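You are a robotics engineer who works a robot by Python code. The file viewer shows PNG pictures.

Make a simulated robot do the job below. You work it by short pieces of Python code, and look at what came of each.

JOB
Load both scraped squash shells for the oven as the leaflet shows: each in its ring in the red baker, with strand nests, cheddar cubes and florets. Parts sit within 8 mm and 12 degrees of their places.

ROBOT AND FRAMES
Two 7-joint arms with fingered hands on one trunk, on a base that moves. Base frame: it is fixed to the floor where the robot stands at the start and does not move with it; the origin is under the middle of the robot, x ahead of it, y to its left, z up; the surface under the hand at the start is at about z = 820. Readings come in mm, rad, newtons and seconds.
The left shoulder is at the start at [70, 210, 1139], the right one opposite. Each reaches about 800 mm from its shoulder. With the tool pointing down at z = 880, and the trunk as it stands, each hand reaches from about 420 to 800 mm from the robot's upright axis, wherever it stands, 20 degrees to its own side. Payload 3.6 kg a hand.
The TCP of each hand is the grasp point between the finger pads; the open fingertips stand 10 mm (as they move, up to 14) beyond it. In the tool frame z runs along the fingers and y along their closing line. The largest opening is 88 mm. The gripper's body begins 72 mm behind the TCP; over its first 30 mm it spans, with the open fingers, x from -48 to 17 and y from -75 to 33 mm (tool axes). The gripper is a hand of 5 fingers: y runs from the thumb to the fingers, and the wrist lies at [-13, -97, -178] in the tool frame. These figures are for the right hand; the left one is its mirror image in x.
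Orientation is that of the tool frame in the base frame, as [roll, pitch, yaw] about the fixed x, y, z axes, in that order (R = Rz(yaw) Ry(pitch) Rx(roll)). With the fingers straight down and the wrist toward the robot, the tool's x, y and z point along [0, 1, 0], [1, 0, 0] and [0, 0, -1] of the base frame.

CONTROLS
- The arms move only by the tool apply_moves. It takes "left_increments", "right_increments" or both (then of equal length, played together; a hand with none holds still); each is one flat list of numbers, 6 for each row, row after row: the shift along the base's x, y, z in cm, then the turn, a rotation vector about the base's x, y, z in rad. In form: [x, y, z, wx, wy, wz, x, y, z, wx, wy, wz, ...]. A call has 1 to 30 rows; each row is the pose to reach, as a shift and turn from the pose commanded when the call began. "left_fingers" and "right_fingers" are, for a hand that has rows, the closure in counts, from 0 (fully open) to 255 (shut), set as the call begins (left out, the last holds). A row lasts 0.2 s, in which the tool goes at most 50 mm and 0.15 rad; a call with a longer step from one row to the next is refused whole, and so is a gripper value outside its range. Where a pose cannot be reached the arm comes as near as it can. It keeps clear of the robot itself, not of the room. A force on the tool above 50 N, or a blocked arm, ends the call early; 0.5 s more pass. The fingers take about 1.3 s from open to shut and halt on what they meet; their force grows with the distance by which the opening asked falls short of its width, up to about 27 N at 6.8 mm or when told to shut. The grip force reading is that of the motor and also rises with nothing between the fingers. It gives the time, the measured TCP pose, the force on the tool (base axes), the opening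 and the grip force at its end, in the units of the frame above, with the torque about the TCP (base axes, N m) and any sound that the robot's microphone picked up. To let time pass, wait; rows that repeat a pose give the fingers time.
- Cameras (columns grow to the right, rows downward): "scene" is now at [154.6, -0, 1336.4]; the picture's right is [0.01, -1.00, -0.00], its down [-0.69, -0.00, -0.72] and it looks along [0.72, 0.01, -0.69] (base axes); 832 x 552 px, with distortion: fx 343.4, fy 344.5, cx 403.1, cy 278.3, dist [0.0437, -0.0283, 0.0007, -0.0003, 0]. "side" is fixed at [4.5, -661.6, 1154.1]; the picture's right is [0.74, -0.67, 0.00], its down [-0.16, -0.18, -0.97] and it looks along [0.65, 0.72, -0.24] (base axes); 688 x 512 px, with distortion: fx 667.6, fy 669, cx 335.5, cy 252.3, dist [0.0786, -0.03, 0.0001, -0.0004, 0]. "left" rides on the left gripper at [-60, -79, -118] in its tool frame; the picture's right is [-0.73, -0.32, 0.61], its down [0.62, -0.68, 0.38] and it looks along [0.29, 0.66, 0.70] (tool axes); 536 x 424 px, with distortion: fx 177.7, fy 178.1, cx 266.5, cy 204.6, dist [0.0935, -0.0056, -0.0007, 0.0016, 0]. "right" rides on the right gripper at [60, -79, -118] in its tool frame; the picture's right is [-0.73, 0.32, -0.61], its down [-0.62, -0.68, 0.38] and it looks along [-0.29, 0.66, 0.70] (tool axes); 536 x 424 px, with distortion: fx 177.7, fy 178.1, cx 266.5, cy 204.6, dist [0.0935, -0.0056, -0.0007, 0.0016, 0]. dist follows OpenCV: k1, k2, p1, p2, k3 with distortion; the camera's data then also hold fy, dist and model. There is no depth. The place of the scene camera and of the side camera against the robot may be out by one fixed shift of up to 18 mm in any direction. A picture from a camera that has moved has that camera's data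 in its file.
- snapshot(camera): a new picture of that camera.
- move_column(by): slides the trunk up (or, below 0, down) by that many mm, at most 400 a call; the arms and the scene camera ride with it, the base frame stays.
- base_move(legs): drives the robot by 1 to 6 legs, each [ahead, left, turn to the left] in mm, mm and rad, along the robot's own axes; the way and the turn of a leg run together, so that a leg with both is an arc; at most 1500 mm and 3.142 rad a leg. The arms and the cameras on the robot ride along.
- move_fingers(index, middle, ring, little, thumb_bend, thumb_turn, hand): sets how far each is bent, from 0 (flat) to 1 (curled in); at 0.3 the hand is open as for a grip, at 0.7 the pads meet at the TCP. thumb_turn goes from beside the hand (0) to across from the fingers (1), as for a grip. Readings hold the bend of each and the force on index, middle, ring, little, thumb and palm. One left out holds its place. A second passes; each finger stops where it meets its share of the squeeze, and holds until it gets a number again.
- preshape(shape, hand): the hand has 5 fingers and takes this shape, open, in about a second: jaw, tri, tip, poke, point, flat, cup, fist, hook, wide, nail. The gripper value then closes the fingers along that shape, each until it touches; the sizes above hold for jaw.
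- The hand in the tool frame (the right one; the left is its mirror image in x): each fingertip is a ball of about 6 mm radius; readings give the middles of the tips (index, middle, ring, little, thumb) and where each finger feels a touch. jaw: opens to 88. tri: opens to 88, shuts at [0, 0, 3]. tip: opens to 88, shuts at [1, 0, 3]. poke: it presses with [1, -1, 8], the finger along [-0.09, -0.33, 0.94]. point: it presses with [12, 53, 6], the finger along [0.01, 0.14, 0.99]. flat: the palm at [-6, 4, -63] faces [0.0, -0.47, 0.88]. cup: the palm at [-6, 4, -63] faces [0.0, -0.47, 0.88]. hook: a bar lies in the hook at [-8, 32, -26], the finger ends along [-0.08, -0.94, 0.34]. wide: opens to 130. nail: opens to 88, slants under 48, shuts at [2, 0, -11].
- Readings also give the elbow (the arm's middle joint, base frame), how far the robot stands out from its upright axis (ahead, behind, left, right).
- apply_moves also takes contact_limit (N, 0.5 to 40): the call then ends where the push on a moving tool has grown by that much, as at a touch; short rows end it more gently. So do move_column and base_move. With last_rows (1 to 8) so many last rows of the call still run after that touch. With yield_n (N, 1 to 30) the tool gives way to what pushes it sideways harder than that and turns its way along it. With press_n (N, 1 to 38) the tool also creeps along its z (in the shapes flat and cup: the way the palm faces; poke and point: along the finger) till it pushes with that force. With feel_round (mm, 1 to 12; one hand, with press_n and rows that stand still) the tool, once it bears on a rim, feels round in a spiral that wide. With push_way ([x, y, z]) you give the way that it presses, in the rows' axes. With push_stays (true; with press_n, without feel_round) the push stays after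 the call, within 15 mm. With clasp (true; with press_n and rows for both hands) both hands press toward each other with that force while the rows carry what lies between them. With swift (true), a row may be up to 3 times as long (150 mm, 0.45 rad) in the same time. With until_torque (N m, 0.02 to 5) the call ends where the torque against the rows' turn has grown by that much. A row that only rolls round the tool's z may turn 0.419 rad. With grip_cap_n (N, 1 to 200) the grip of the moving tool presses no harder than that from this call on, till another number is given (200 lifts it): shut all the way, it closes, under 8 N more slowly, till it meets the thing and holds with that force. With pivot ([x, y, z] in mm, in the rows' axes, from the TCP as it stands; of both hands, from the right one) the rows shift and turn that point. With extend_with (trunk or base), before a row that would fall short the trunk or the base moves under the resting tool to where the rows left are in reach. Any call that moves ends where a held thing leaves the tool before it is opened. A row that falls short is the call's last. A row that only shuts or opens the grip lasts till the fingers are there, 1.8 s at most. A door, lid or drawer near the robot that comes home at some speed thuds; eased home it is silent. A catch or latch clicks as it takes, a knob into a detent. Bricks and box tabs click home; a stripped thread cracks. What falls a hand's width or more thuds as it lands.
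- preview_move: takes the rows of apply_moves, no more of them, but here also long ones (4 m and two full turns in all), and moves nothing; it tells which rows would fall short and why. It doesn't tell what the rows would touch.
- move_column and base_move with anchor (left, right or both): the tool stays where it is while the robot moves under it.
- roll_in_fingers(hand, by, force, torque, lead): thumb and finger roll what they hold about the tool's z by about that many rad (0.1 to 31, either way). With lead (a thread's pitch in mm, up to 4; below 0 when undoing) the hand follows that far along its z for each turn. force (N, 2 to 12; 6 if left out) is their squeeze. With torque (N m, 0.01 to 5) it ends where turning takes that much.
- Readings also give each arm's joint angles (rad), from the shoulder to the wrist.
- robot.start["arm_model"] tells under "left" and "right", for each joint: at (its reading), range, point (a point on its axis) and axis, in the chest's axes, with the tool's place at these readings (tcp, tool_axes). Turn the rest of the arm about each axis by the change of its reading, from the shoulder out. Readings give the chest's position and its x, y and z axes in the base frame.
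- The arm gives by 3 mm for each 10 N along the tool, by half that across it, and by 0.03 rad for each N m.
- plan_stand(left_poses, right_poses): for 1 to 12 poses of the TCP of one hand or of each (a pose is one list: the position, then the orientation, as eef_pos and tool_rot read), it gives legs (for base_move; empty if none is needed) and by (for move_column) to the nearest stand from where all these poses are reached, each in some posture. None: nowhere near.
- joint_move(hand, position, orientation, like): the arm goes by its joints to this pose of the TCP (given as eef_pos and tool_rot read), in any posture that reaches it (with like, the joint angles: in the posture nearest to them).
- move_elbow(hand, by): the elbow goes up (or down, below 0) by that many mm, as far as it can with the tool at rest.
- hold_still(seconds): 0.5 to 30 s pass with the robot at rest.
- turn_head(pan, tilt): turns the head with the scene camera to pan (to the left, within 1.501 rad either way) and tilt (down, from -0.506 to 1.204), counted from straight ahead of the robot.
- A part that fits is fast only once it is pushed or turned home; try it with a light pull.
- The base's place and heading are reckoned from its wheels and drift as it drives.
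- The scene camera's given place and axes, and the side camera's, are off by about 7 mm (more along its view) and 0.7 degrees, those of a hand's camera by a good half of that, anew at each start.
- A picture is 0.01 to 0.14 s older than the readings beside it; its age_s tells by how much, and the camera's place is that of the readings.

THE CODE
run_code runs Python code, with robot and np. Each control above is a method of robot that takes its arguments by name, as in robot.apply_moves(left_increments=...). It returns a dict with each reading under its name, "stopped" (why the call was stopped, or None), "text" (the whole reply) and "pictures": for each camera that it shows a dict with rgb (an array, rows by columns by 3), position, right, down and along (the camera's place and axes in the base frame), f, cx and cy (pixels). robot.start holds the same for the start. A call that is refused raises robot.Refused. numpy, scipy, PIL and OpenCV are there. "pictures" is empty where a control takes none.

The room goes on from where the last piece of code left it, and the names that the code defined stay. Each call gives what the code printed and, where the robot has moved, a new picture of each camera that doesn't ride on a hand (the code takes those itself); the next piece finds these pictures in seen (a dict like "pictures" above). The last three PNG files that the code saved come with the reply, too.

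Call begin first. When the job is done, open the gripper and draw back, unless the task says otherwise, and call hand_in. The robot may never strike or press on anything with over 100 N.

Request:
begin()

```text
The code runs in /workdir/runs/start0.
time_s: 0.0
left_eef_pos: [555.2, 117.7, 1086.9]
left_tool_rot: [-3.139, 0.0, 1.57]
left_ft_force: [-0.4, 0.0, 0.3]
left_torque: [0.02, 0.01, 0.0]
left_gripper_width: 87.8
left_grip_force: 0.0
left_shape: jaw
left_bend: [0.3, 0.3, 0.3, 0.3, 0.3, 0.97]
left_finger forces: [0.1, 0.1, 0.1, 0.0, 0.1, 0.0]
left_fingertips: [[-4.8, 49.1, 1.7], [9.3, 49.8, 3.4], [23.3, 49.8, -0.1], [36.3, 47.9, -16.2], [-0.2, -50.0, 1.3]]
left_joint angles: [1.915, 0.686, -1.604, 1.815, 1.286, -1.412, 1.157]
left_elbow: [313.0, 382.9, 1225.0]
right_eef_pos: [458.8, -284.0, 1137.0]
right_tool_rot: [-3.141, -0.001, 1.571]
right_ft_force: [-0.1, -0.1, -0.9]
right_torque: [-0.04, -0.01, 0.02]
right_gripper_width: 87.8
right_grip_force: 0.1
right_shape: jaw
right_bend: [0.3, 0.3, 0.3, 0.3, 0.3, 0.97]
right_finger forces: [0.0, 0.0, 0.0, 0.0, 0.0, 0.0]
right_fingertips: [[5.2, 49.0, 1.9], [-9.2, 49.2, 3.5], [-23.0, 49.8, -0.6], [-35.4, 47.1, -16.3], [-0.1, -50.7, 0.5]]
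right_joint angles: [-0.086, 2.19, 0.393, 2.096, 1.789, -0.988, 0.803]
right_elbow: [113.6, -454.5, 1320.5]
trunk travel left (down, up): [-675.0, 265.0]
robot x, y, heading: [-1.7, 2.0, -0.004]
stands out: [620.0, 267.0, 444.0, 533.0]
chest position: [2.8, -0.3, 1140.1]
chest axes: [[1.0, 0.0, -0.0025], [0.0, 1.0, 0.0005], [0.0025, -0.0005, 1.0]]
head pan, tilt: [0.007, 0.761]
at 0 s; pictures: scene, side
```

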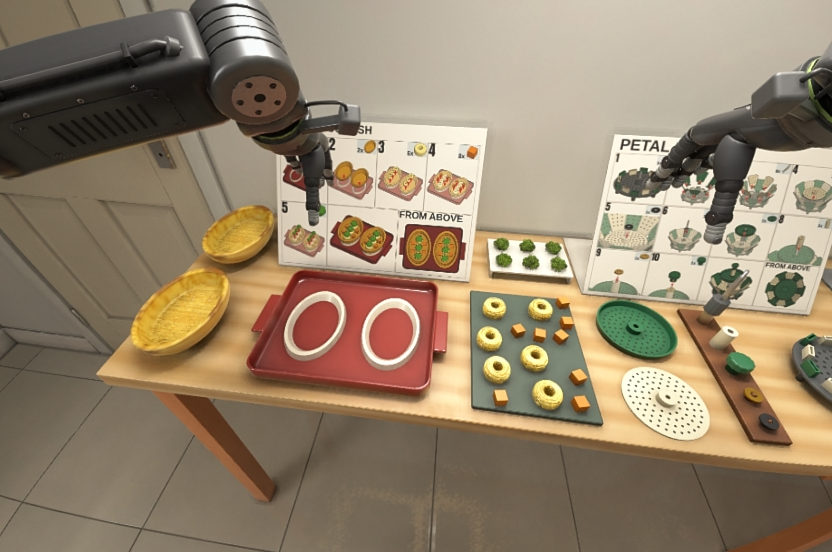

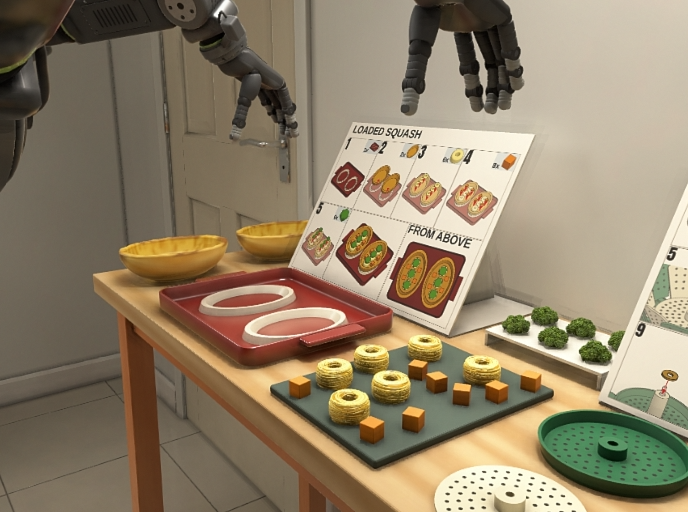

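```python
import numpy as np, cv2
from PIL import Image
print(robot.start.keys())
for k,v in robot.start.items():
    if k not in ('pictures','text'): print(k, v)
for c in ['left','right']:
    r=robot.snapshot(camera=c)
    p=r['pictures'][c]
    print({k:v for k,v in p.items() if k!='rgb'})
    Image.fromarray(p['rgb']).resize((1072,848),Image.LANCZOS).save(f'{c}.png')
p=robot.start['pictures']['side']
Image.fromarray(p['rgb']).crop((280,110,550,350)).resize((1080,960),Image.LANCZOS).save('side_c.png')
```

```text
dict_keys(['stopped', 'text', 'time_s', 'left_eef_pos', 'left_tool_rot', 'left_ft_force', 'left_torque', 'left_gripper_width', 'left_grip_force', 'left_shape', 'left_bend', 'left_finger forces', 'left_fingertips', 'left_joint angles', 'left_elbow', 'right_eef_pos', 'right_tool_rot', 'right_ft_force', 'right_torque', 'right_gripper_width', 'right_grip_force', 'right_shape', 'right_bend', 'right_finger forces', 'right_fingertips', 'right_joint angles', 'right_elbow', 'trunk travel left (down, up)', 'robot x, y, heading', 'stands out', 'chest position', 'chest axes', 'head pan, tilt', 'pictures', 'arm_model'])
stopped None
time_s 0.0
left_eef_pos [555.2, 117.7, 1086.9]
left_tool_rot [-3.139, 0.0, 1.57]
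left_ft_force [-0.4, 0.0, 0.3]
left_torque [0.02, 0.01, 0.0]
left_gripper_width 87.8
left_grip_force 0.0
left_shape jaw
left_bend [0.3, 0.3, 0.3, 0.3, 0.3, 0.97]
left_finger forces [0.1, 0.1, 0.1, 0.0, 0.1, 0.0]
left_fingertips [[-4.8, 49.1, 1.7], [9.3, 49.8, 3.4], [23.3, 49.8, -0.1], [36.3, 47.9, -16.2], [-0.2, -50.0, 1.3]]
left_joint angles [1.915, 0.686, -1.604, 1.815, 1.286, -1.412, 1.157]
left_elbow [313.0, 382.9, 1225.0]
right_eef_pos [458.8, -284.0, 1137.0]
right_tool_rot [-3.141, -0.001, 1.571]
right_ft_force [-0.1, -0.1, -0.9]
right_torque [-0.04, -0.01, 0.02]
right_gripper_width 87.8
right_grip_force 0.1
right_shape jaw
right_bend [0.3, 0.3, 0.3, 0.3, 0.3, 0.97]
right_finger forces [0.0, 0.0, 0.0, 0.0, 0.0, 0.0]
right_fingertips [[5.2, 49.0, 1.9], [-9.2, 49.2, 3.5], [-23.0, 49.8, -0.6], [-35.4, 47.1, -16.3], [-0.1, -50.7, 0.5]]
right_joint angles [-0.086, 2.19, 0.393, 2.096, 1.789, -0.988, 0.803]
right_elbow [113.6, -454.5, 1320.5]
trunk travel left (down, up) [-675.0, 265.0]
robot x, y, heading [-1.7, 2.0, -0.004]
stands out [620.0, 267.0, 444.0, 533.0]
chest position [2.8, -0.3, 1140.1]
chest axes [[1.0, 0.0, -0.0025], [0.0, 1.0, 0.0005], [0.0025, -0.0005, 1.0]]
head pan, tilt [0.007, 0.761]
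arm_model {'left': {'at': [1.9141, 0.68522, -1.60361, 1.81514, 1.28543, -1.41249, 1.15768], 'range': [[-1.15192, 2.96706], [-0.40143, 2.56563], [-2.56563, 2.56563], [0.03491, 2.51327], [-2.86234, 2.86234], [-1.41372, 1.41372], [-3.00197, 3.00197]], 'point': [[67.2, 142.9, 0.2], [67.2, 210.9, 0.2], [134.2, 269.1, 24.3], [308.3, 382.5, 85.9], [371.6, 310.7, 105.3], [453.1, 131.7, 128.1], [486.4, 131.7, 84.3]], 'axis': [[0.0, -1.0, 0.0005], [-0.3388, 0.0005, 0.9408], [-0.7285, -0.6329, -0.2621], [0.3191, 0.025, -0.9474], [-0.4119, 0.9039, -0.1149], [-0.7292, -0.4026, -0.5533], [-0.6046, 0.0002, 0.7966]], 'slides': [False, False, False, False, False, False, False], 'tcp': [550.6, 119.0, -49.4], 'tool_axes': [[-0.0008, 1.0, -0.0009], [1.0, 0.0008, 0.0035], [0.0035, -0.0009, -1.0]]}, 'right': {'at': [-0.085, 2.19004, 0.39305, 2.09597, 1.78826, -0.98821, 0.8025], 'range': [[-1.15192, 2.96706], [-0.40143, 2.56563], [-2.56563, 2.56563], [0.03491, 2.51327], [-2.86234, 2.86234], [-1.41372, 1.41372], [-3.00197, 3.00197]], 'point': [[67.2, -141.8, 0.4], [67.2, -209.7, 0.4], [71.6, -284.6, 53.7], [109.4, -452.9, 184.8], [198.5, -414.2, 194.7], [355.9, -295.3, 177.4], [389.2, -295.3, 133.6]], 'axis': [[0.0, -1.0, 0.0005], [-0.9966, 0.0, 0.0825], [0.0479, -0.814, 0.5789], [-0.3196, 0.5366, 0.7809], [0.7948, 0.6006, -0.0874], [0.5727, -0.6946, 0.4354], [0.6049, -0.0004, -0.7963]], 'slides': [False, False, False, False, False, False, False], 'tcp': [453.5, -282.8, -0.1], 'tool_axes': [[-0.0002, 1.0, -0.0006], [1.0, 0.0002, 0.0039], [0.0039, -0.0006, -1.0]]}}
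{'position': array([ 477.2,   58.4, 1204.2]), 'right': array([-0.3228, -0.7274, -0.6056]), 'down': array([-0.6831,  0.6219, -0.3828]), 'along': array([ 0.655 ,  0.2901, -0.6977]), 'f': 177.7, 'cx': 266.5, 'cy': 204.6, 'fy': 178.1, 'dist': array([ 0.0935, -0.0056, -0.0007,  0.0016,  0.    ]), 'model': 'radial', 'age_s': 0.044}
{'position': array([ 379.6, -224.4, 1253.4]), 'right': array([ 0.3239, -0.7267,  0.6059]), 'down': array([-0.6821, -0.6232, -0.3827]), 'along': array([ 0.6556, -0.2892, -0.6975]), 'f': 177.7, 'cx': 266.5, 'cy': 204.6, 'fy': 178.1, 'dist': array([ 0.0935, -0.0056, -0.0007,  0.0016,  0.    ]), 'model': 'radial', 'age_s': 0.027}
at 0 s; pictures: left.png, right.png, side_c.png
```

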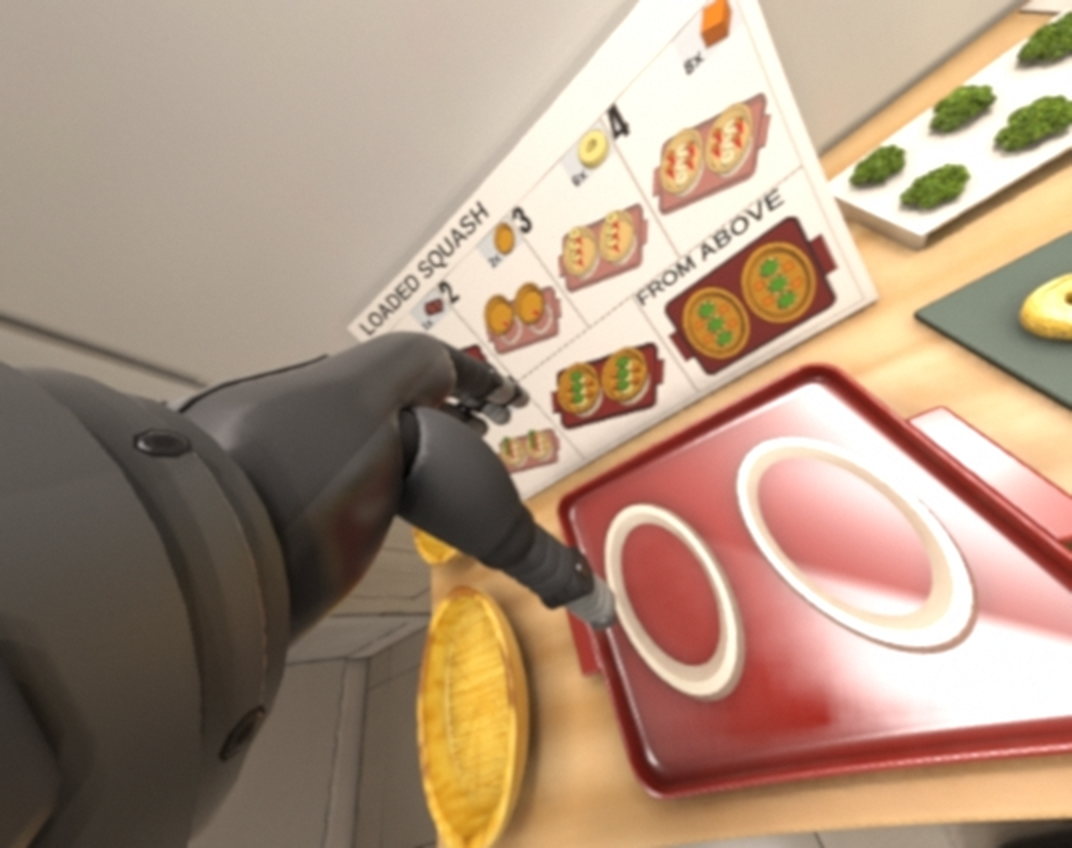

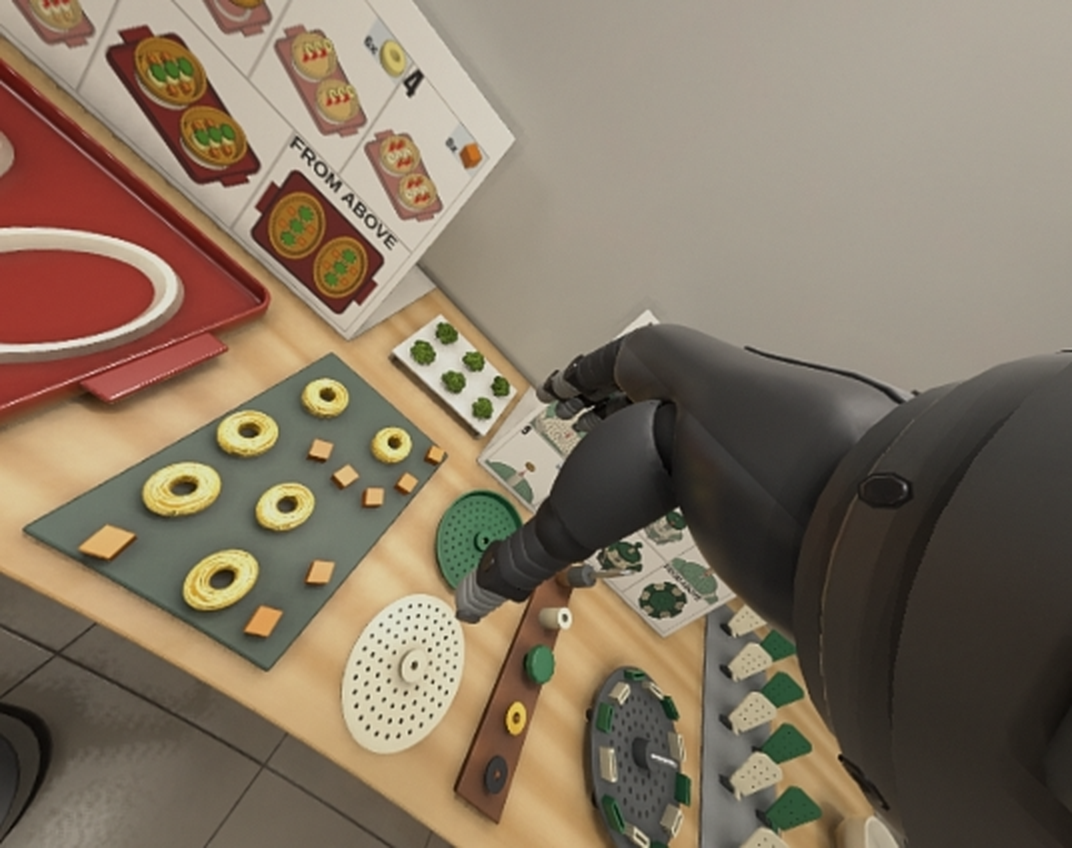

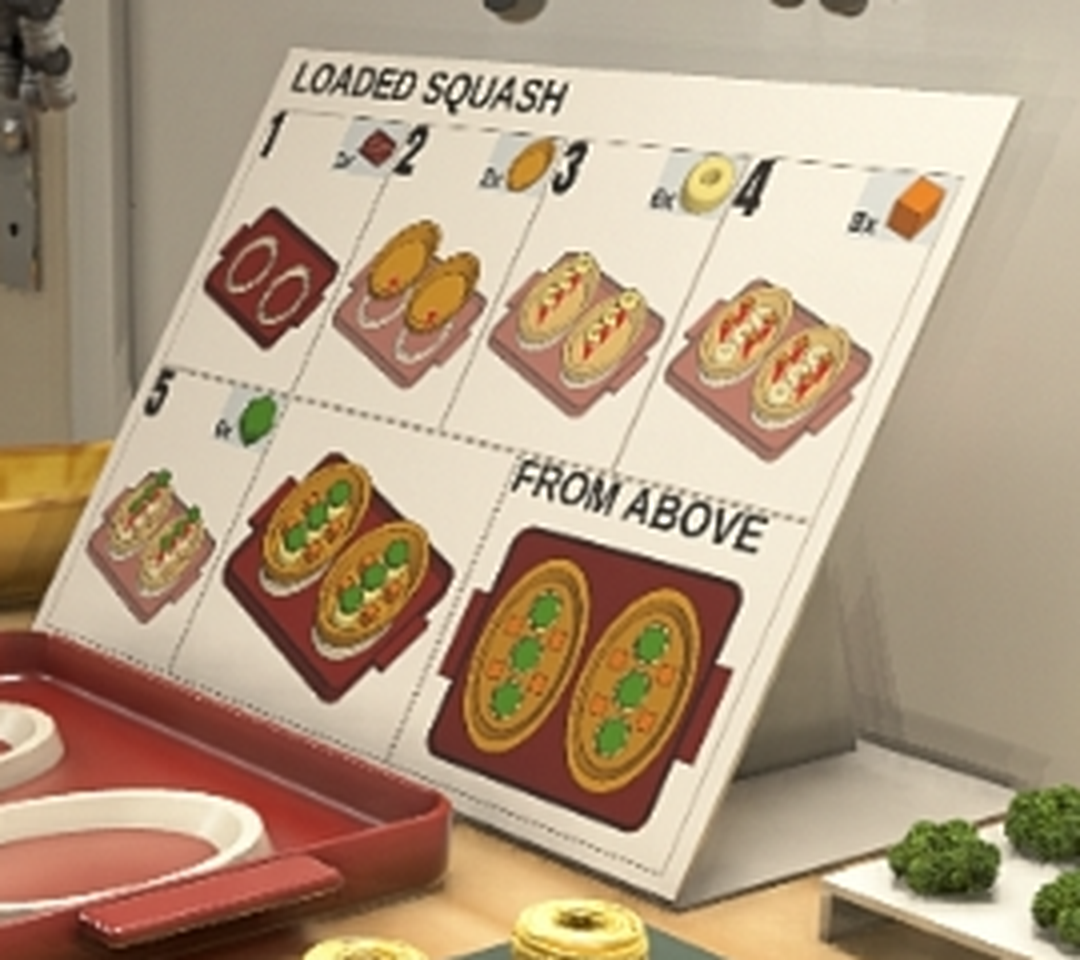

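```python
from scipy.spatial.transform import Rotation as Rot
def camK(p):
    K=np.array([[p['f'],0,p['cx']],[0,p.get('fy',p['f']),p['cy']],[0,0,1.]])
    return K,np.array(p['dist'],float)
def camR(p):
    R=np.stack([p['right'],p['down'],p['along']],1)
    U,S,Vt=np.linalg.svd(R); return U@Vt
def ray(p,uv):
    K,d=camK(p)
    uv=np.array(uv,float).reshape(-1,1,2)
    n=cv2.undistortPointsIter(uv,K,d,None,None,(cv2.TERM_CRITERIA_COUNT|cv2.TERM_CRITERIA_EPS,100,1e-9)).reshape(-1,2)
    v=np.c_[n,np.ones(len(n))]@camR(p).T
    return v/np.linalg.norm(v,axis=1,keepdims=True)
def onz(p,uv,z):
    v=ray(p,uv); o=np.array(p['position'])
    return o+v*((z-o[2])/v[:,2])[:,None]
def proj(p,X):
    K,d=camK(p); X=np.array(X,float).reshape(-1,3)
    Xc=(X-np.array(p['position']))@camR(p)
    x=Xc[:,0]/Xc[:,2]; y=Xc[:,1]/Xc[:,2]; r2=x*x+y*y
    rad=1+d[0]*r2+d[1]*r2*r2+d[4]*r2**3
    xd=x*rad+2*d[2]*x*y+d[3]*(r2+2*x*x); yd=y*rad+d[2]*(r2+2*y*y)+2*d[3]*x*y
    return np.c_[K[0,0]*xd+K[0,2],K[1,1]*yd+K[1,2]]
def tri(obs):
    A=np.zeros((3,3));b=np.zeros(3)
    for p,uv in obs:
        v=ray(p,uv)[0];o=np.array(p['position']);M=np.eye(3)-np.outer(v,v);A+=M;b+=M@o
    X=np.linalg.solve(A,b)
    return X,[float(np.linalg.norm(np.cross(X-np.array(p['position']),ray(p,uv)[0]))) for p,uv in obs]
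def crop(p,box,s,name,grid=None):
    im=Image.fromarray(p['rgb'] if isinstance(p,dict) else p).crop(box)
    im=im.resize((int(im.width*s),int(im.height*s)),Image.BICUBIC)
    a=np.array(im).copy()
    if grid:
        for u in range((box[0]//grid+1)*grid,box[2],grid):
            x=int((u+.5-box[0])*s); cv2.line(a,(x,0),(x,8),(0,0,255),1); cv2.putText(a,str(u),(x-12,20),0,0.4,(0,0,255),1)
        for v in range((box[1]//grid+1)*grid,box[3],grid):
            y=int((v+.5-box[1])*s); cv2.line(a,(0,y),(8,y),(0,0,255),1); cv2.putText(a,str(v),(10,y+4),0,0.4,(0,0,255),1)
    Image.fromarray(a).save(name)
S0=robot.start['pictures']['scene']; D0=robot.start['pictures']['side']
print({k:v for k,v in S0.items() if k!='rgb'})
print({k:v for k,v in D0.items() if k!='rgb'})
np.set_printoptions(precision=1,suppress=True)
for n,uv,z in [('shellA',(181,311),860),('shellB',(239,233),860),('ringL',(316,325),835),('ringR',(391,333),835),('leafBL',(279,265),820),('leafBR',(470,282),820),('board',(471,291),825),('board',(602,424),825),('board',(471,408),825),('floret',(528,254),850),('tablecorner',(97,375),820)]:
    print(n,onz(S0,uv,z))
print(tri([(S0,(488,128)),(D0,(535,134))]))
print(tri([(S0,(470,282)),(D0,(449,336))]))
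print(tri([(S0,(602,424)),(D0,(374,468))]))
crop(S0,(90,100,500,420),3,'a.png',20)
crop(S0,(440,210,680,440),4,'b.png',20)
```

```text
{'position': array([ 154.6,   -0. , 1336.4]), 'right': array([ 6.7e-03, -1.0e+00, -5.0e-04]), 'down': array([-0.6917, -0.0043, -0.7222]), 'along': array([ 0.7222,  0.0052, -0.6917]), 'f': 343.4, 'cx': 403.1, 'cy': 278.3, 'fy': 344.5, 'dist': array([ 0.0437, -0.0283,  0.0007, -0.0003,  0.    ]), 'model': 'radial', 'age_s': 0.044}
{'position': array([   4.5, -661.6, 1154.1]), 'right': array([ 0.7401, -0.6725,  0.    ]), 'down': array([-0.1639, -0.1804, -0.9698]), 'along': array([ 0.6522,  0.7178, -0.2437]), 'f': 667.6, 'cx': 335.5, 'cy': 252.3, 'fy': 669.0, 'dist': array([ 0.0786, -0.03  ,  0.0001, -0.0004,  0.    ]), 'model': 'radial', 'age_s': 0.037}
shellA [[564.8 403.5 860. ]]
shellB [[800.1 382.3 860. ]]
ringL [[553.1 163.5 835. ]]
ringR [[535.4  24.7 835. ]]
leafBL [[735.3 283.8 820. ]]
leafBR [[ 683.2 -139.8  820. ]]
board [[ 651.6 -137.   825. ]]
board [[ 380.3 -292.3  825. ]]
board [[ 401.9 -102.5  825. ]]
floret [[ 741.2 -270.4  850. ]]
tablecorner [[459.7 510.4 820. ]]
(array([ 829.7, -157.2, 1086.4]), [0.18869614606158128, 0.18869614606152327])
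(array([ 681.3, -139.8,  825.4]), [2.7079709347667795, 2.7079709347669287])
(array([ 382.3, -293.4,  825.5]), [2.2384344157558376, 2.238434415755774])
at 0 s; pictures: a.png, b.png
```

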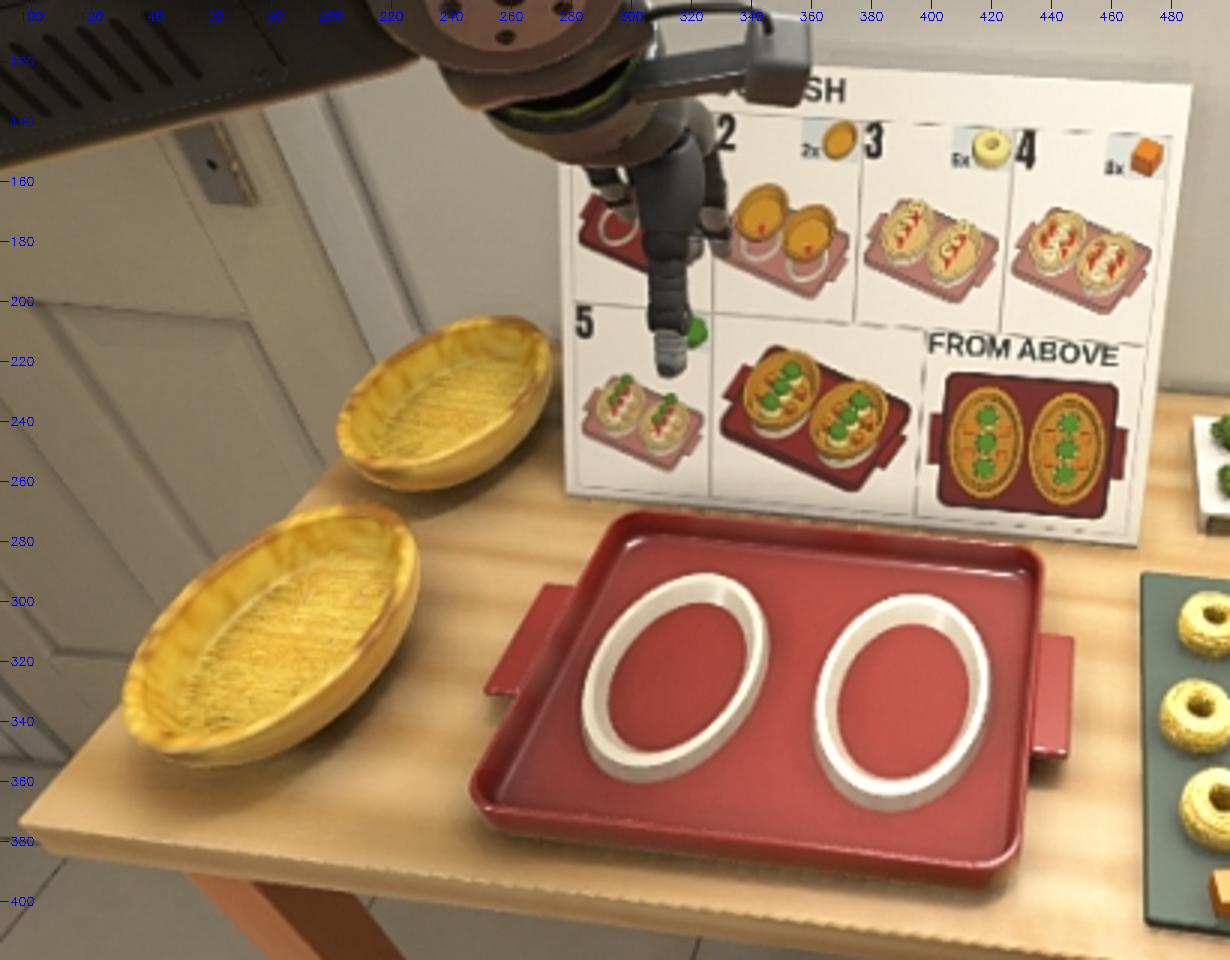

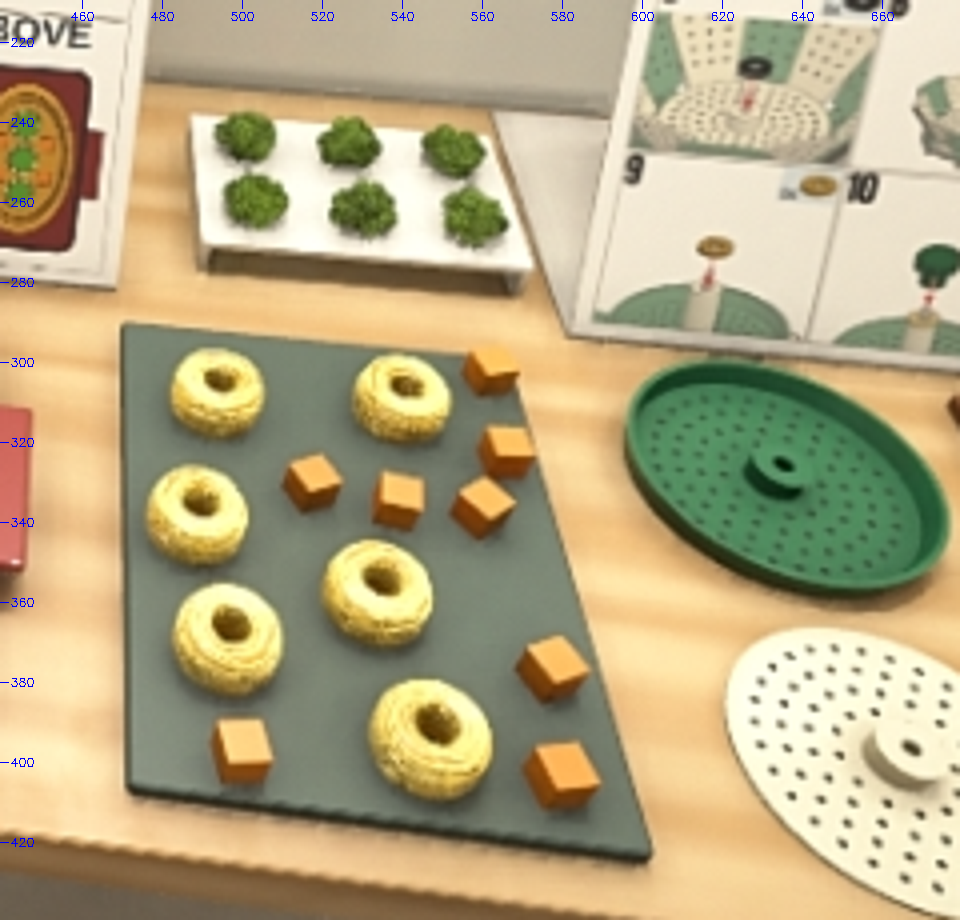

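```python
import time
last=dict(robot.start)
def upd(r):
    global last
    for k,v in r.items():
        if k!='pictures': last[k]=v
    return r
def pose(h):
    return np.array(last[h+'_eef_pos'],float), Rot.from_euler('xyz',last[h+'_tool_rot']).as_matrix()
R0=np.array([[0,1,0],[1,0,0],[0,0,-1.]]).T
def Rz(a): return Rot.from_euler('z',a,degrees=True).as_matrix()
def Ry(a): return Rot.from_euler('y',a,degrees=True).as_matrix()
def Rx(a): return Rot.from_euler('x',a,degrees=True).as_matrix()
def Rd(yaw=0,pitch=0,roll=0):
    # pitch>0: fingers tilt forward (away from the robot); roll>0: fingers tilt to the left
    return Rz(yaw)@Ry(-pitch)@Rx(roll)@R0
def rows_to(h,way,step=40,astep=0.12):
    p0,R0_=pose(h); rows=[]; pc,Rc=p0,R0_
    for p,R in way:
        p=pc if p is None else np.array(p,float); R=Rc if R is None else R
        rv=Rot.from_matrix(R@Rc.T).as_rotvec()
        n=int(max(1,np.ceil(np.linalg.norm(p-pc)/step),np.ceil(np.linalg.norm(rv)/astep)))
        for i in range(1,n+1):
            pi=pc+(p-pc)*i/n; Ri=Rot.from_rotvec(rv*i/n).as_matrix()@Rc
            rows.append(list((pi-p0)/10)+list(Rot.from_matrix(Ri@R0_.T).as_rotvec()))
        pc,Rc=p,R
    return rows
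def flat(rows): return [float(x) for r in rows for x in r]
def status(h,r=None):
    p,R=pose(h)
    print(f"{h} t={last['time_s']} pos={p} z={np.round(R[:,2],3).tolist()} yaw={np.degrees(np.arctan2(R[1,1],R[0,1])):.1f} F={last[h+'_ft_force']} T={last[h+'_torque']} w={last[h+'_gripper_width']} gf={last[h+'_grip_force']} ff={last[h+'_finger forces']} stopped={last.get('stopped')}")
def prev(h,way,**kw):
    rows=rows_to(h,way,step=150,astep=0.4)
    r=robot.preview_move(**{h+'_increments':flat(rows)})
    print(r['text']); return r
def go(h,way,step=40,astep=0.12,fingers=None,hold=0,quiet=False,**kw):
    rows=rows_to(h,way,step,astep); rows+= [rows[-1]]*hold
    assert len(rows)<=30,len(rows)
    a={h+'_increments':flat(rows)}
    if fingers is not None: a[h+'_fingers']=int(fingers)
    r=upd(robot.apply_moves(**a,**kw))
    if not quiet or r['stopped']: status(h)
    return r
PICS=[]
def snap(c,save=None,s=2):
    r=robot.snapshot(camera=c); p=r['pictures'][c]; PICS.append((c,p))
    if save: Image.fromarray(p['rgb']).resize((int(p['rgb'].shape[1]*s),int(p['rgb'].shape[0]*s)),Image.BICUBIC).save(save)
    return p
r=go('left',[((480,380,1130),Rd(0))])
print(r['text'])
BR=np.array([681.3,-139.8,825.4]); TR=np.array([829.7,-157.2,1086.4]); BL=onz(S0,(279,265),825)[0]
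lu=(BR-BL)/np.linalg.norm(BR-BL); lv=(TR-BR); lv-=lu*(lv@lu); lv/=np.linalg.norm(lv); ln=np.cross(lu,lv)
print(BL,lu*100,lv*100,ln*100)
def onplane(p,uv,P0,n):
    v=ray(p,uv); o=np.array(p['position']); return o+v*(((P0-o)@n)/(v@n))[:,None]
PA=onplane(S0,(433,248),BR,ln)[0]; print(PA)
CAMT={'right':np.array([60,-79,-118.]),'left':np.array([-60,-79,-118.])}
R=Rd(-7,50); C=PA+ln*180; T=C-R@CAMT['right']; print(T,(T-BR)@ln)
prev('right',[((520,-150,1120),Rd(-7,30)),(T,R)])
```

```text
left t=2.8 pos=[ 479.9  380.9 1129.8] z=[-0.003, -0.0, -1.0] yaw=0.1 F=[-0.4, 0.6, 0.0] T=[0.0, 0.02, 0.02] w=87.8 gf=0.0 ff=[0.0, 0.0, 0.0, 0.0, 0.0, 0.1] stopped=None
time_s: 2.8
left_eef_pos: [479.9, 380.9, 1129.8]
left_tool_rot: [-3.139, 0.0, 1.572]
left_ft_force: [-0.4, 0.6, 0.0]
left_torque: [0.0, 0.02, 0.02]
left_gripper_width: 87.8
left_grip_force: 0.0
left_shape: jaw
left_bend: [0.3, 0.3, 0.3, 0.3, 0.3, 0.97]
left_finger forces: [0.0, 0.0, 0.0, 0.0, 0.0, 0.1]
left_fingertips: [[-4.8, 49.1, 1.7], [9.3, 49.8, 3.4], [23.3, 49.8, -0.1], [36.3, 47.9, -16.2], [-0.2, -50.0, 1.3]]
left_joint angles: [2.356, 1.379, -1.89, 1.885, 1.539, -1.391, 0.506]
left_elbow: [137.1, 504.7, 1191.5]
right_eef_pos: [459.6, -281.8, 1136.3]
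right_tool_rot: [-3.141, -0.001, 1.571]
right_ft_force: [-0.6, -0.1, -0.2]
right_torque: [0.0, 0.0, 0.02]
right_gripper_width: 87.8
right_grip_force: 0.1
right_shape: jaw
right_bend: [0.3, 0.3, 0.3, 0.3, 0.3, 0.97]
right_finger forces: [0.1, 0.0, 0.0, 0.1, 0.0, 0.0]
right_fingertips: [[5.2, 49.0, 1.9], [-9.2, 49.2, 3.5], [-23.0, 49.8, -0.6], [-35.4, 47.1, -16.3], [-0.1, -50.7, 0.5]]
right_joint angles: [-0.089, 2.192, 0.396, 2.091, 1.792, -0.988, 0.799]
right_elbow: [111.5, -452.1, 1321.4]
left joints allow a turn about the tool's z of: [1.222, -0.524]
trunk travel left (down, up): [-675.0, 265.0]
robot x, y, heading: [-1.7, 2.0, -0.004]
stands out: [543.0, 267.0, 572.0, 532.0]
chest position: [2.3, 1.4, 1139.1]
chest axes: [[1.0, 0.0, -0.0019], [0.0, 1.0, -0.0003], [0.0019, 0.0003, 1.0]]
head pan, tilt: [0.007, 0.761]
[729.7 281.1 825. ] [-11.4 -99.3   0.1] [49.4 -5.6 86.8] [-86.2  10.   49.7]
[722.6 -59.1 881. ]
[ 700.3 -117.9  955.1] 50.240130050187545
right hand would fall short: row 4 (row 4: joint 1, 2 at its end (1 is at the shoulder); short by 104.0 mm and 0.157 rad; another posture of the arm reaches the last pose; with extend_with the robot looks for a place from which the rows are in reach)
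right fingertips at the last pose, as now bent (base frame): [[732.0, -119.0, 992.0], [732.0, -133.0, 992.0], [728.0, -146.0, 994.0], [713.0, -157.0, 1003.0], [667.0, -116.0, 917.0]]
at 3 s; pictures: scene, side
```

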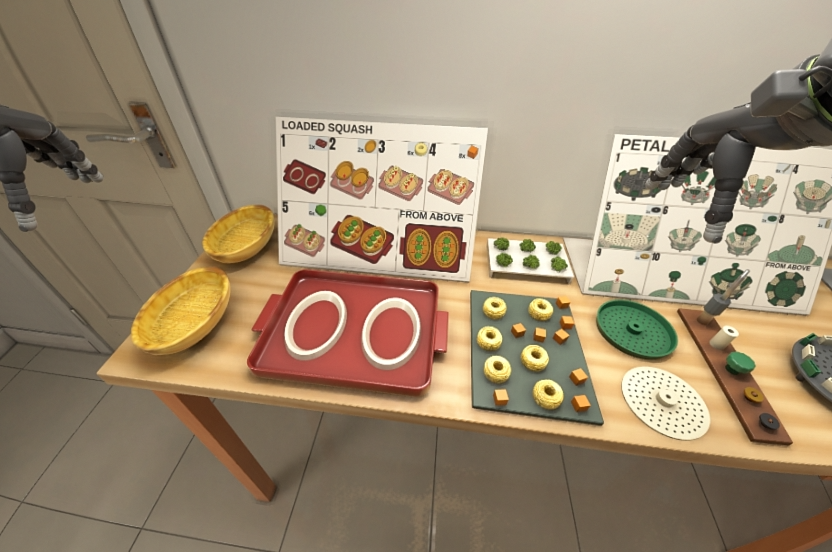

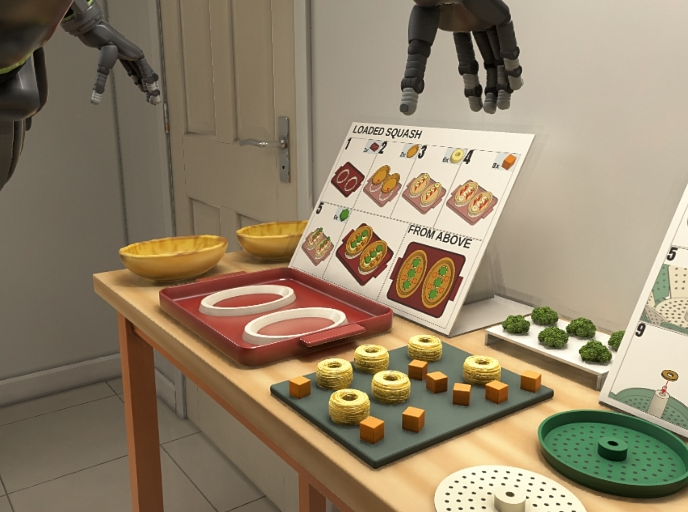

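```python
from scipy.optimize import least_squares
AM=robot.start['arm_model']
def chest():
    return np.array(last['chest position'],float), np.array(last['chest axes'],float).T
def fk(h,q,ch=None):
    m=AM[h]; c,A=ch if ch is not None else chest()
    R=np.eye(3); t=np.zeros(3); pts=[]
    for i in range(7):
        a=np.array(m['axis'][i]); a=a/np.linalg.norm(a); p=np.array(m['point'][i])
        pts.append(c+A@(R@p+t))
        Ri=Rot.from_rotvec(a*(q[i]-m['at'][i])).as_matrix()
        t=R@(p-Ri@p)+t; R=R@Ri
    return c+A@(R@np.array(m['tcp'])+t), A@R@np.array(m['tool_axes']).T, np.array(pts)
def ik(h,p,R,q0=None,ch=None,reg=0.5):
    rg=np.array(AM[h]['range']); q0=np.array(last[h+'_joint angles']) if q0 is None else np.array(q0)
    q0=np.clip(q0,rg[:,0]+1e-3,rg[:,1]-1e-3)
    def f(q):
        pp,RR,_=fk(h,q,ch)
        mar=np.minimum(q-rg[:,0],rg[:,1]-q)
        return np.r_[pp-p,300*Rot.from_matrix(RR@R.T).as_rotvec(),reg*(q-q0),3*np.maximum(0,0.4-mar)]
    s=least_squares(f,q0,bounds=(rg[:,0],rg[:,1]))
    q=s.x; return q,np.linalg.norm(s.fun[:6]),np.minimum(q-rg[:,0],rg[:,1]-q).min()
for h in ['left','right']:
    print(fk(h,last[h+'_joint angles'])[0],last[h+'_eef_pos'])
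for yaw,pitch in [(-7,50),(-7,35),(10,35),(10,20),(20,20),(0,10)]:
    R=Rd(yaw,pitch); C=PA+ln*185; T=C-R@CAMT['right']
    tips=T+np.array(last['right_fingertips'])@R.T
    q,e,m=ik('right',T,R,[1.2,0.6,1.2,1.5,-1.2,-0.8,-1.0])
    print(yaw,pitch,T,((tips-BR)@ln).min(),np.round(q,2).tolist(),round(e,1),round(m,2),fk('right',q)[2][3])
    q,e,m=ik('right',T,R)
    print('   ',np.round(q,2).tolist(),round(e,1),round(m,2),fk('right',q)[2][3])
```

```text
[ 476.7  382.8 1131.8] [479.9, 380.9, 1129.8]
[ 456.7 -281.3 1138.7] [459.6, -281.8, 1136.3]
-7 50 [ 696.  -117.4  957.5] 43.13237298374793 [0.49, -0.08, -0.24, 1.58, -0.62, -0.67, 0.58] 0.0 0.32 [ 237.8 -177.6  883.2]
    [-1.15, 2.57, 0.72, 1.85, 0.01, -1.1, 2.27] 80.9 0.0 [ 322.9 -359.2 1228.6]
-7 35 [ 687.3 -116.3  921.5] 20.899954515687735 [0.53, -0.08, -0.24, 1.56, -0.42, -0.92, 0.44] 0.0 0.32 [ 248.8 -177.8  890.7]
    [-1.15, 2.57, 0.73, 1.82, 0.24, -0.93, 2.16] 78.6 0.0 [ 322.9 -358.9 1228.9]
10 35 [704.  -76.7 921.5] 9.598673713895563 [0.59, -0.07, -0.2, 1.47, -0.02, -0.8, 0.07] 0.0 0.33 [ 263.1 -180.7  901.4]
    [-1.15, 2.57, 0.72, 1.76, 0.04, -0.66, 2.2] 85.0 0.0 [ 322.9 -359.1 1228.7]
10 20 [686.4 -79.8 889. ] -2.5525462509844887 [0.64, -0.08, -0.19, 1.42, 0.01, -1.07, 0.05] 0.0 0.32 [ 274.9 -177.8  911.8]
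    [-1.15, 2.57, 0.74, 1.74, 0.41, -0.55, 1.9] 87.1 0.0 [ 322.9 -358.9 1229. ]
20 20 [691.4 -57.8 889. ] -5.2547983380931 [0.68, -0.08, -0.18, 1.34, 0.19, -1.04, -0.14] 0.0 0.32 [ 284.7 -179.   920.9]
    [-1.15, 2.57, 0.74, 1.72, 0.34, -0.4, 1.87] 94.9 0.0 [ 322.9 -358.9 1229. ]
0 10 [ 661.4 -100.6  870.4] 2.686527955922902 [1.8, -0.4, 2.57, 1.09, -1.4, -0.39, -1.11] 68.6 0.0 [ 356.2 -103.  1180.7]
    [-1.15, 2.57, 0.75, 1.76, 0.73, -0.65, 1.76] 83.2 0.0 [ 323.  -358.7 1229.2]
at 3 s; pictures: none, as the robot has not moved
```

```python
rng=np.random.default_rng(0)
def ikm(h,p,R,ch=None,n=12):
    rg=np.array(AM[h]['range']); out=[]
    for i in range(n):
        q0=rg[:,0]+(rg[:,1]-rg[:,0])*(0.15+0.7*rng.random(7))
        q,e,m=ik(h,np.array(p,float),R,q0,ch,reg=0.02)
        if e<1: out.append((m,q))
    out.sort(key=lambda x:-x[0]); return out
t=time.time()
c,A=chest()
for dz in [0,120]:
  ch=(c+[0,0,dz],A)
  for p,R,n in [((500,-200,840),Rd(0),'board'),((540,20,860),Rd(0),'ringR'),((550,165,860),Rd(0),'ringL'),((740,-270,860),Rd(0),'flor'),((540,20,860),Rd(83),'ringR90')]:
    o=ikm('right',p,R,ch,6)
    print(dz,n)
    for m,q in o[:3]: print('   ',round(m,2),np.round(q,2).tolist(),fk('right',q,ch)[2][3])
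print(time.time()-t)
```

```text
0 board
    0.4 [1.6, 0.96, -2.02, 2.07, 0.67, -1.01, 1.48] [ 266.7 -444.9 1132.2]
    0.04 [-1.12, 2.45, 0.54, 2.07, 0.62, -0.76, 1.9] [ 301.2 -392.3 1225.3]
0 ringR
    0.39 [1.79, 0.15, -2.17, 1.68, 1.0, -1.02, 1.82] [ 372.3 -231.3 1191.7]
    0.39 [1.79, 0.15, -2.17, 1.68, -2.14, 1.02, -1.32] [ 372.3 -231.2 1191.7]
    0.39 [1.79, 0.15, -2.17, 1.68, -2.14, 1.02, -1.32] [ 372.3 -231.2 1191.7]
0 ringL
0 flor
    0.58 [1.32, 0.42, -1.33, 0.62, 1.18, -0.84, 0.25] [ 353.8 -307.8 1074.7]
    0.4 [1.13, 0.29, -0.54, 0.62, 0.57, -1.01, 0.06] [ 350.4 -281.6 1036.2]
    0.4 [1.13, 0.29, -0.54, 0.62, 0.57, -1.01, 0.06] [ 350.4 -281.5 1036.1]
0 ringR90
    0.58 [1.62, 0.35, -1.98, 1.37, -0.98, 0.65, 2.39] [ 366.9 -288.8 1142.3]
    0.4 [1.23, 0.39, -1.37, 1.37, -1.55, 1.01, 2.55] [ 349.1 -298.8 1046.9]
    0.4 [1.23, 0.39, -1.37, 1.37, -1.55, 1.01, 2.55] [ 349.1 -298.8 1046.9]
120 board
    0.43 [0.85, 0.89, -1.46, 1.83, 0.36, -0.99, 1.29] [ 234.4 -428.5 1120.7]
    0.4 [0.73, 0.87, -1.3, 1.83, 0.35, -1.01, 1.2] [ 221.6 -425.8 1103. ]
    0.4 [0.73, 0.87, -1.3, 1.83, 0.35, -1.01, 1.2] [ 221.6 -425.8 1103. ]
120 ringR
    0.4 [1.45, 0.12, -2.16, 1.46, -2.42, 0.99, -1.29] [ 372.9 -220.9 1206.9]
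    0.4 [1.45, 0.12, -2.17, 1.46, -2.42, 0.99, -1.29] [ 373.  -220.4 1207.6]
    0.4 [1.43, 0.14, -2.12, 1.46, 0.7, -1.01, 1.82] [ 371.4 -225.3 1200.2]
120 ringL
    0.11 [1.14, -0.29, -1.75, 0.82, 0.61, -1.1, 1.47] [ 326.6  -93.2 1134.7]
    0.11 [1.14, -0.29, -1.75, 0.82, 0.61, -1.1, 1.47] [ 326.6  -93.2 1134.7]
    0.11 [1.14, -0.29, -1.75, 0.82, 0.61, -1.1, 1.47] [ 326.7  -93.1 1134.7]
120 flor
120 ringR90
    0.62 [1.11, 0.3, -1.53, 1.13, 1.69, -0.8, -0.83] [ 340.1 -271.6 1126.4]
    0.4 [1.44, 0.21, -2.17, 1.13, -0.69, 0.49, 2.03] [ 369.6 -248.8 1202.6]
30.521212577819824
at 3 s; pictures: none, as the robot has not moved
```

```python
def eul(R): return Rot.from_matrix(R).as_euler('xyz').tolist()
p=np.array([500,-220,1060.]); R=Rd(0,15)
q,e,m=ik('right',p,R,[1.6,0.9,-1.7,1.9,0.9,-1.0,1.3]); print(np.round(q,2).tolist(),e,m)
try:
    r=upd(robot.joint_move(hand='right',position=p.tolist(),orientation=eul(R),like=q.tolist())); print(r['text'])
except robot.Refused as ex: print('refused',ex)
pb=snap('right','right.png')
```

```text
[2.33, 1.11, -2.17, 2.29, 0.98, -1.09, 1.35] 0.009740249964954161 0.22005833880789982
time_s: 7.3
left_eef_pos: [479.7, 381.2, 1130.1]
left_tool_rot: [-3.139, 0.0, 1.572]
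left_ft_force: [0.0, -0.1, -0.2]
left_torque: [0.01, -0.02, 0.0]
left_gripper_width: 87.8
left_grip_force: 0.1
left_shape: jaw
left_bend: [0.3, 0.3, 0.3, 0.3, 0.3, 0.97]
left_finger forces: [0.0, 0.0, 0.0, 0.0, 0.0, 0.0]
left_fingertips: [[-4.8, 49.1, 1.7], [9.3, 49.8, 3.4], [23.3, 49.8, -0.1], [36.3, 47.9, -16.2], [-0.2, -50.0, 1.3]]
left_joint angles: [2.379, 1.381, -1.918, 1.888, 1.541, -1.384, 0.506]
left_elbow: [137.6, 505.5, 1197.4]
right_eef_pos: [500.4, -219.6, 1059.7]
right_tool_rot: [2.881, -0.001, 1.575]
right_ft_force: [0.8, 0.0, -1.0]
right_torque: [0.01, -0.03, 0.0]
right_gripper_width: 87.7
right_grip_force: 0.0
right_shape: jaw
right_bend: [0.3, 0.3, 0.3, 0.3, 0.3, 0.97]
right_finger forces: [0.0, 0.1, 0.1, 0.1, 0.0, 0.0]
right_fingertips: [[5.2, 49.0, 1.9], [-9.2, 49.2, 3.5], [-23.0, 49.8, -0.6], [-35.4, 47.1, -16.3], [-0.1, -50.7, 0.5]]
right_joint angles: [2.244, 1.136, -2.07, 2.302, 0.979, -1.136, 1.325]
right_elbow: [200.4, -478.7, 1224.9]
trunk travel left (down, up): [-675.0, 265.0]
robot x, y, heading: [-1.7, 2.0, -0.004]
stands out: [559.0, 267.0, 573.0, 547.0]
chest position: [2.2, 0.4, 1139.8]
chest axes: [[1.0, 0.0, -0.0021], [0.0, 1.0, -0.0004], [0.0021, 0.0004, 1.0]]
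head pan, tilt: [0.007, 0.761]
at 7 s; pictures: scene, side, right.png
```

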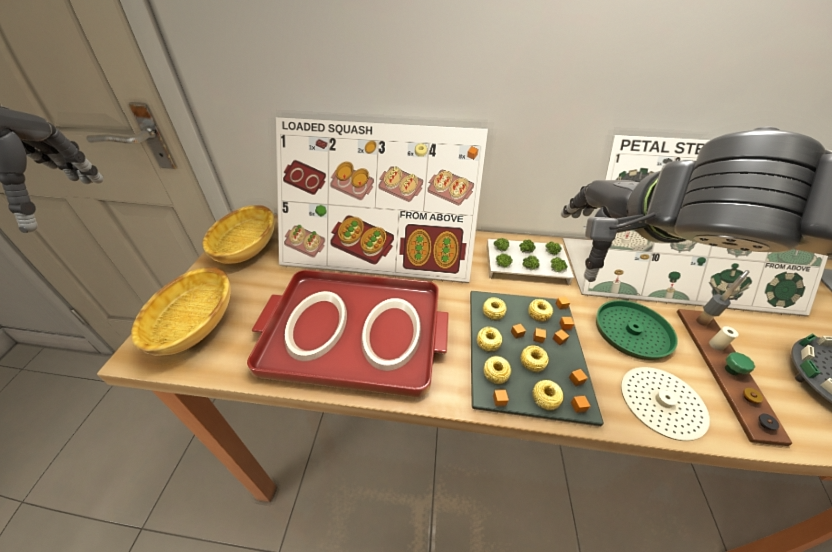

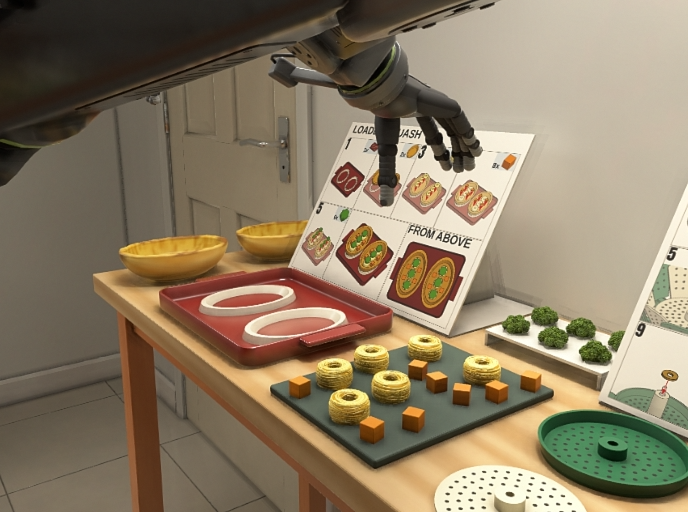

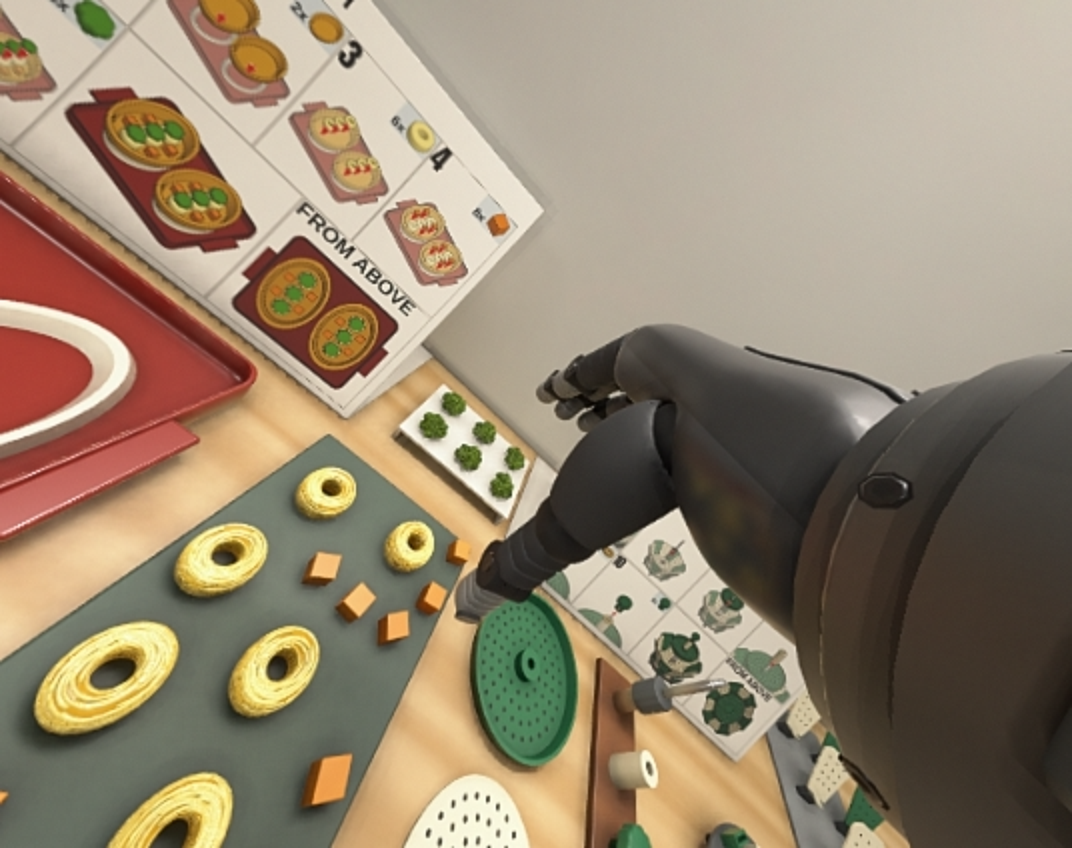

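```python
def rectify(p,O,U,V,w,h,s):
    # O top-left, U right, V down (unit vectors), w,h mm, s px/mm
    xs,ys=np.meshgrid((np.arange(int(w*s))+.5)/s,(np.arange(int(h*s))+.5)/s)
    X=O+xs[...,None]*U+ys[...,None]*V
    uv=proj(p,X.reshape(-1,3)).reshape(X.shape[0],X.shape[1],2).astype(np.float32)
    dep=((X-np.array(p['position']))@np.array(p['along']))
    uv[dep<=1]=-100
    return cv2.remap(p['rgb'],uv[...,0],uv[...,1],cv2.INTER_CUBIC)
R=Rd(-7,48); C=PA+ln*185; T=C-R@CAMT['right']
tips=T+np.array(last['right_fingertips'])@R.T; print(T,((tips-BR)@ln))
way=[((600,-140,1020),Rd(-7,40)),(T,R)]
r=prev('right',way)
if 'short' not in r['text']:
    r=go('right',way,step=30)
    print(last['right_joint angles'],last['right_elbow'])
    L1=snap('right','right.png')
    im=rectify(L1,BR-lu*170+lv*140,lu,-lv,180,150,6); Image.fromarray(im).save('a.png')
```

```text
[ 695.3 -117.3  952.6] [41.1 39.6 43.5 59.5 63.6]
every row is in reach
right fingertips at the last pose, as now bent (base frame): [[729.0, -117.0, 988.0], [729.0, -131.0, 988.0], [725.0, -145.0, 990.0], [710.0, -156.0, 999.0], [662.0, -114.0, 915.0]]
right t=10.5 pos=[ 695.8 -117.7  952.7] z=[0.737, -0.095, -0.669] yaw=-7.1 F=[-0.3, 0.6, 0.1] T=[0.01, -0.04, 0.0] w=87.8 gf=0.0 ff=[0.1, 0.0, 0.0, 0.0, 0.0, 0.0] stopped=None
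[1.628, 0.449, -2.119, 1.587, -0.044, -1.237, 2.093] [356.9, -322.6, 1145.8]
at 10 s; pictures: scene, side, right.png, a.png
```

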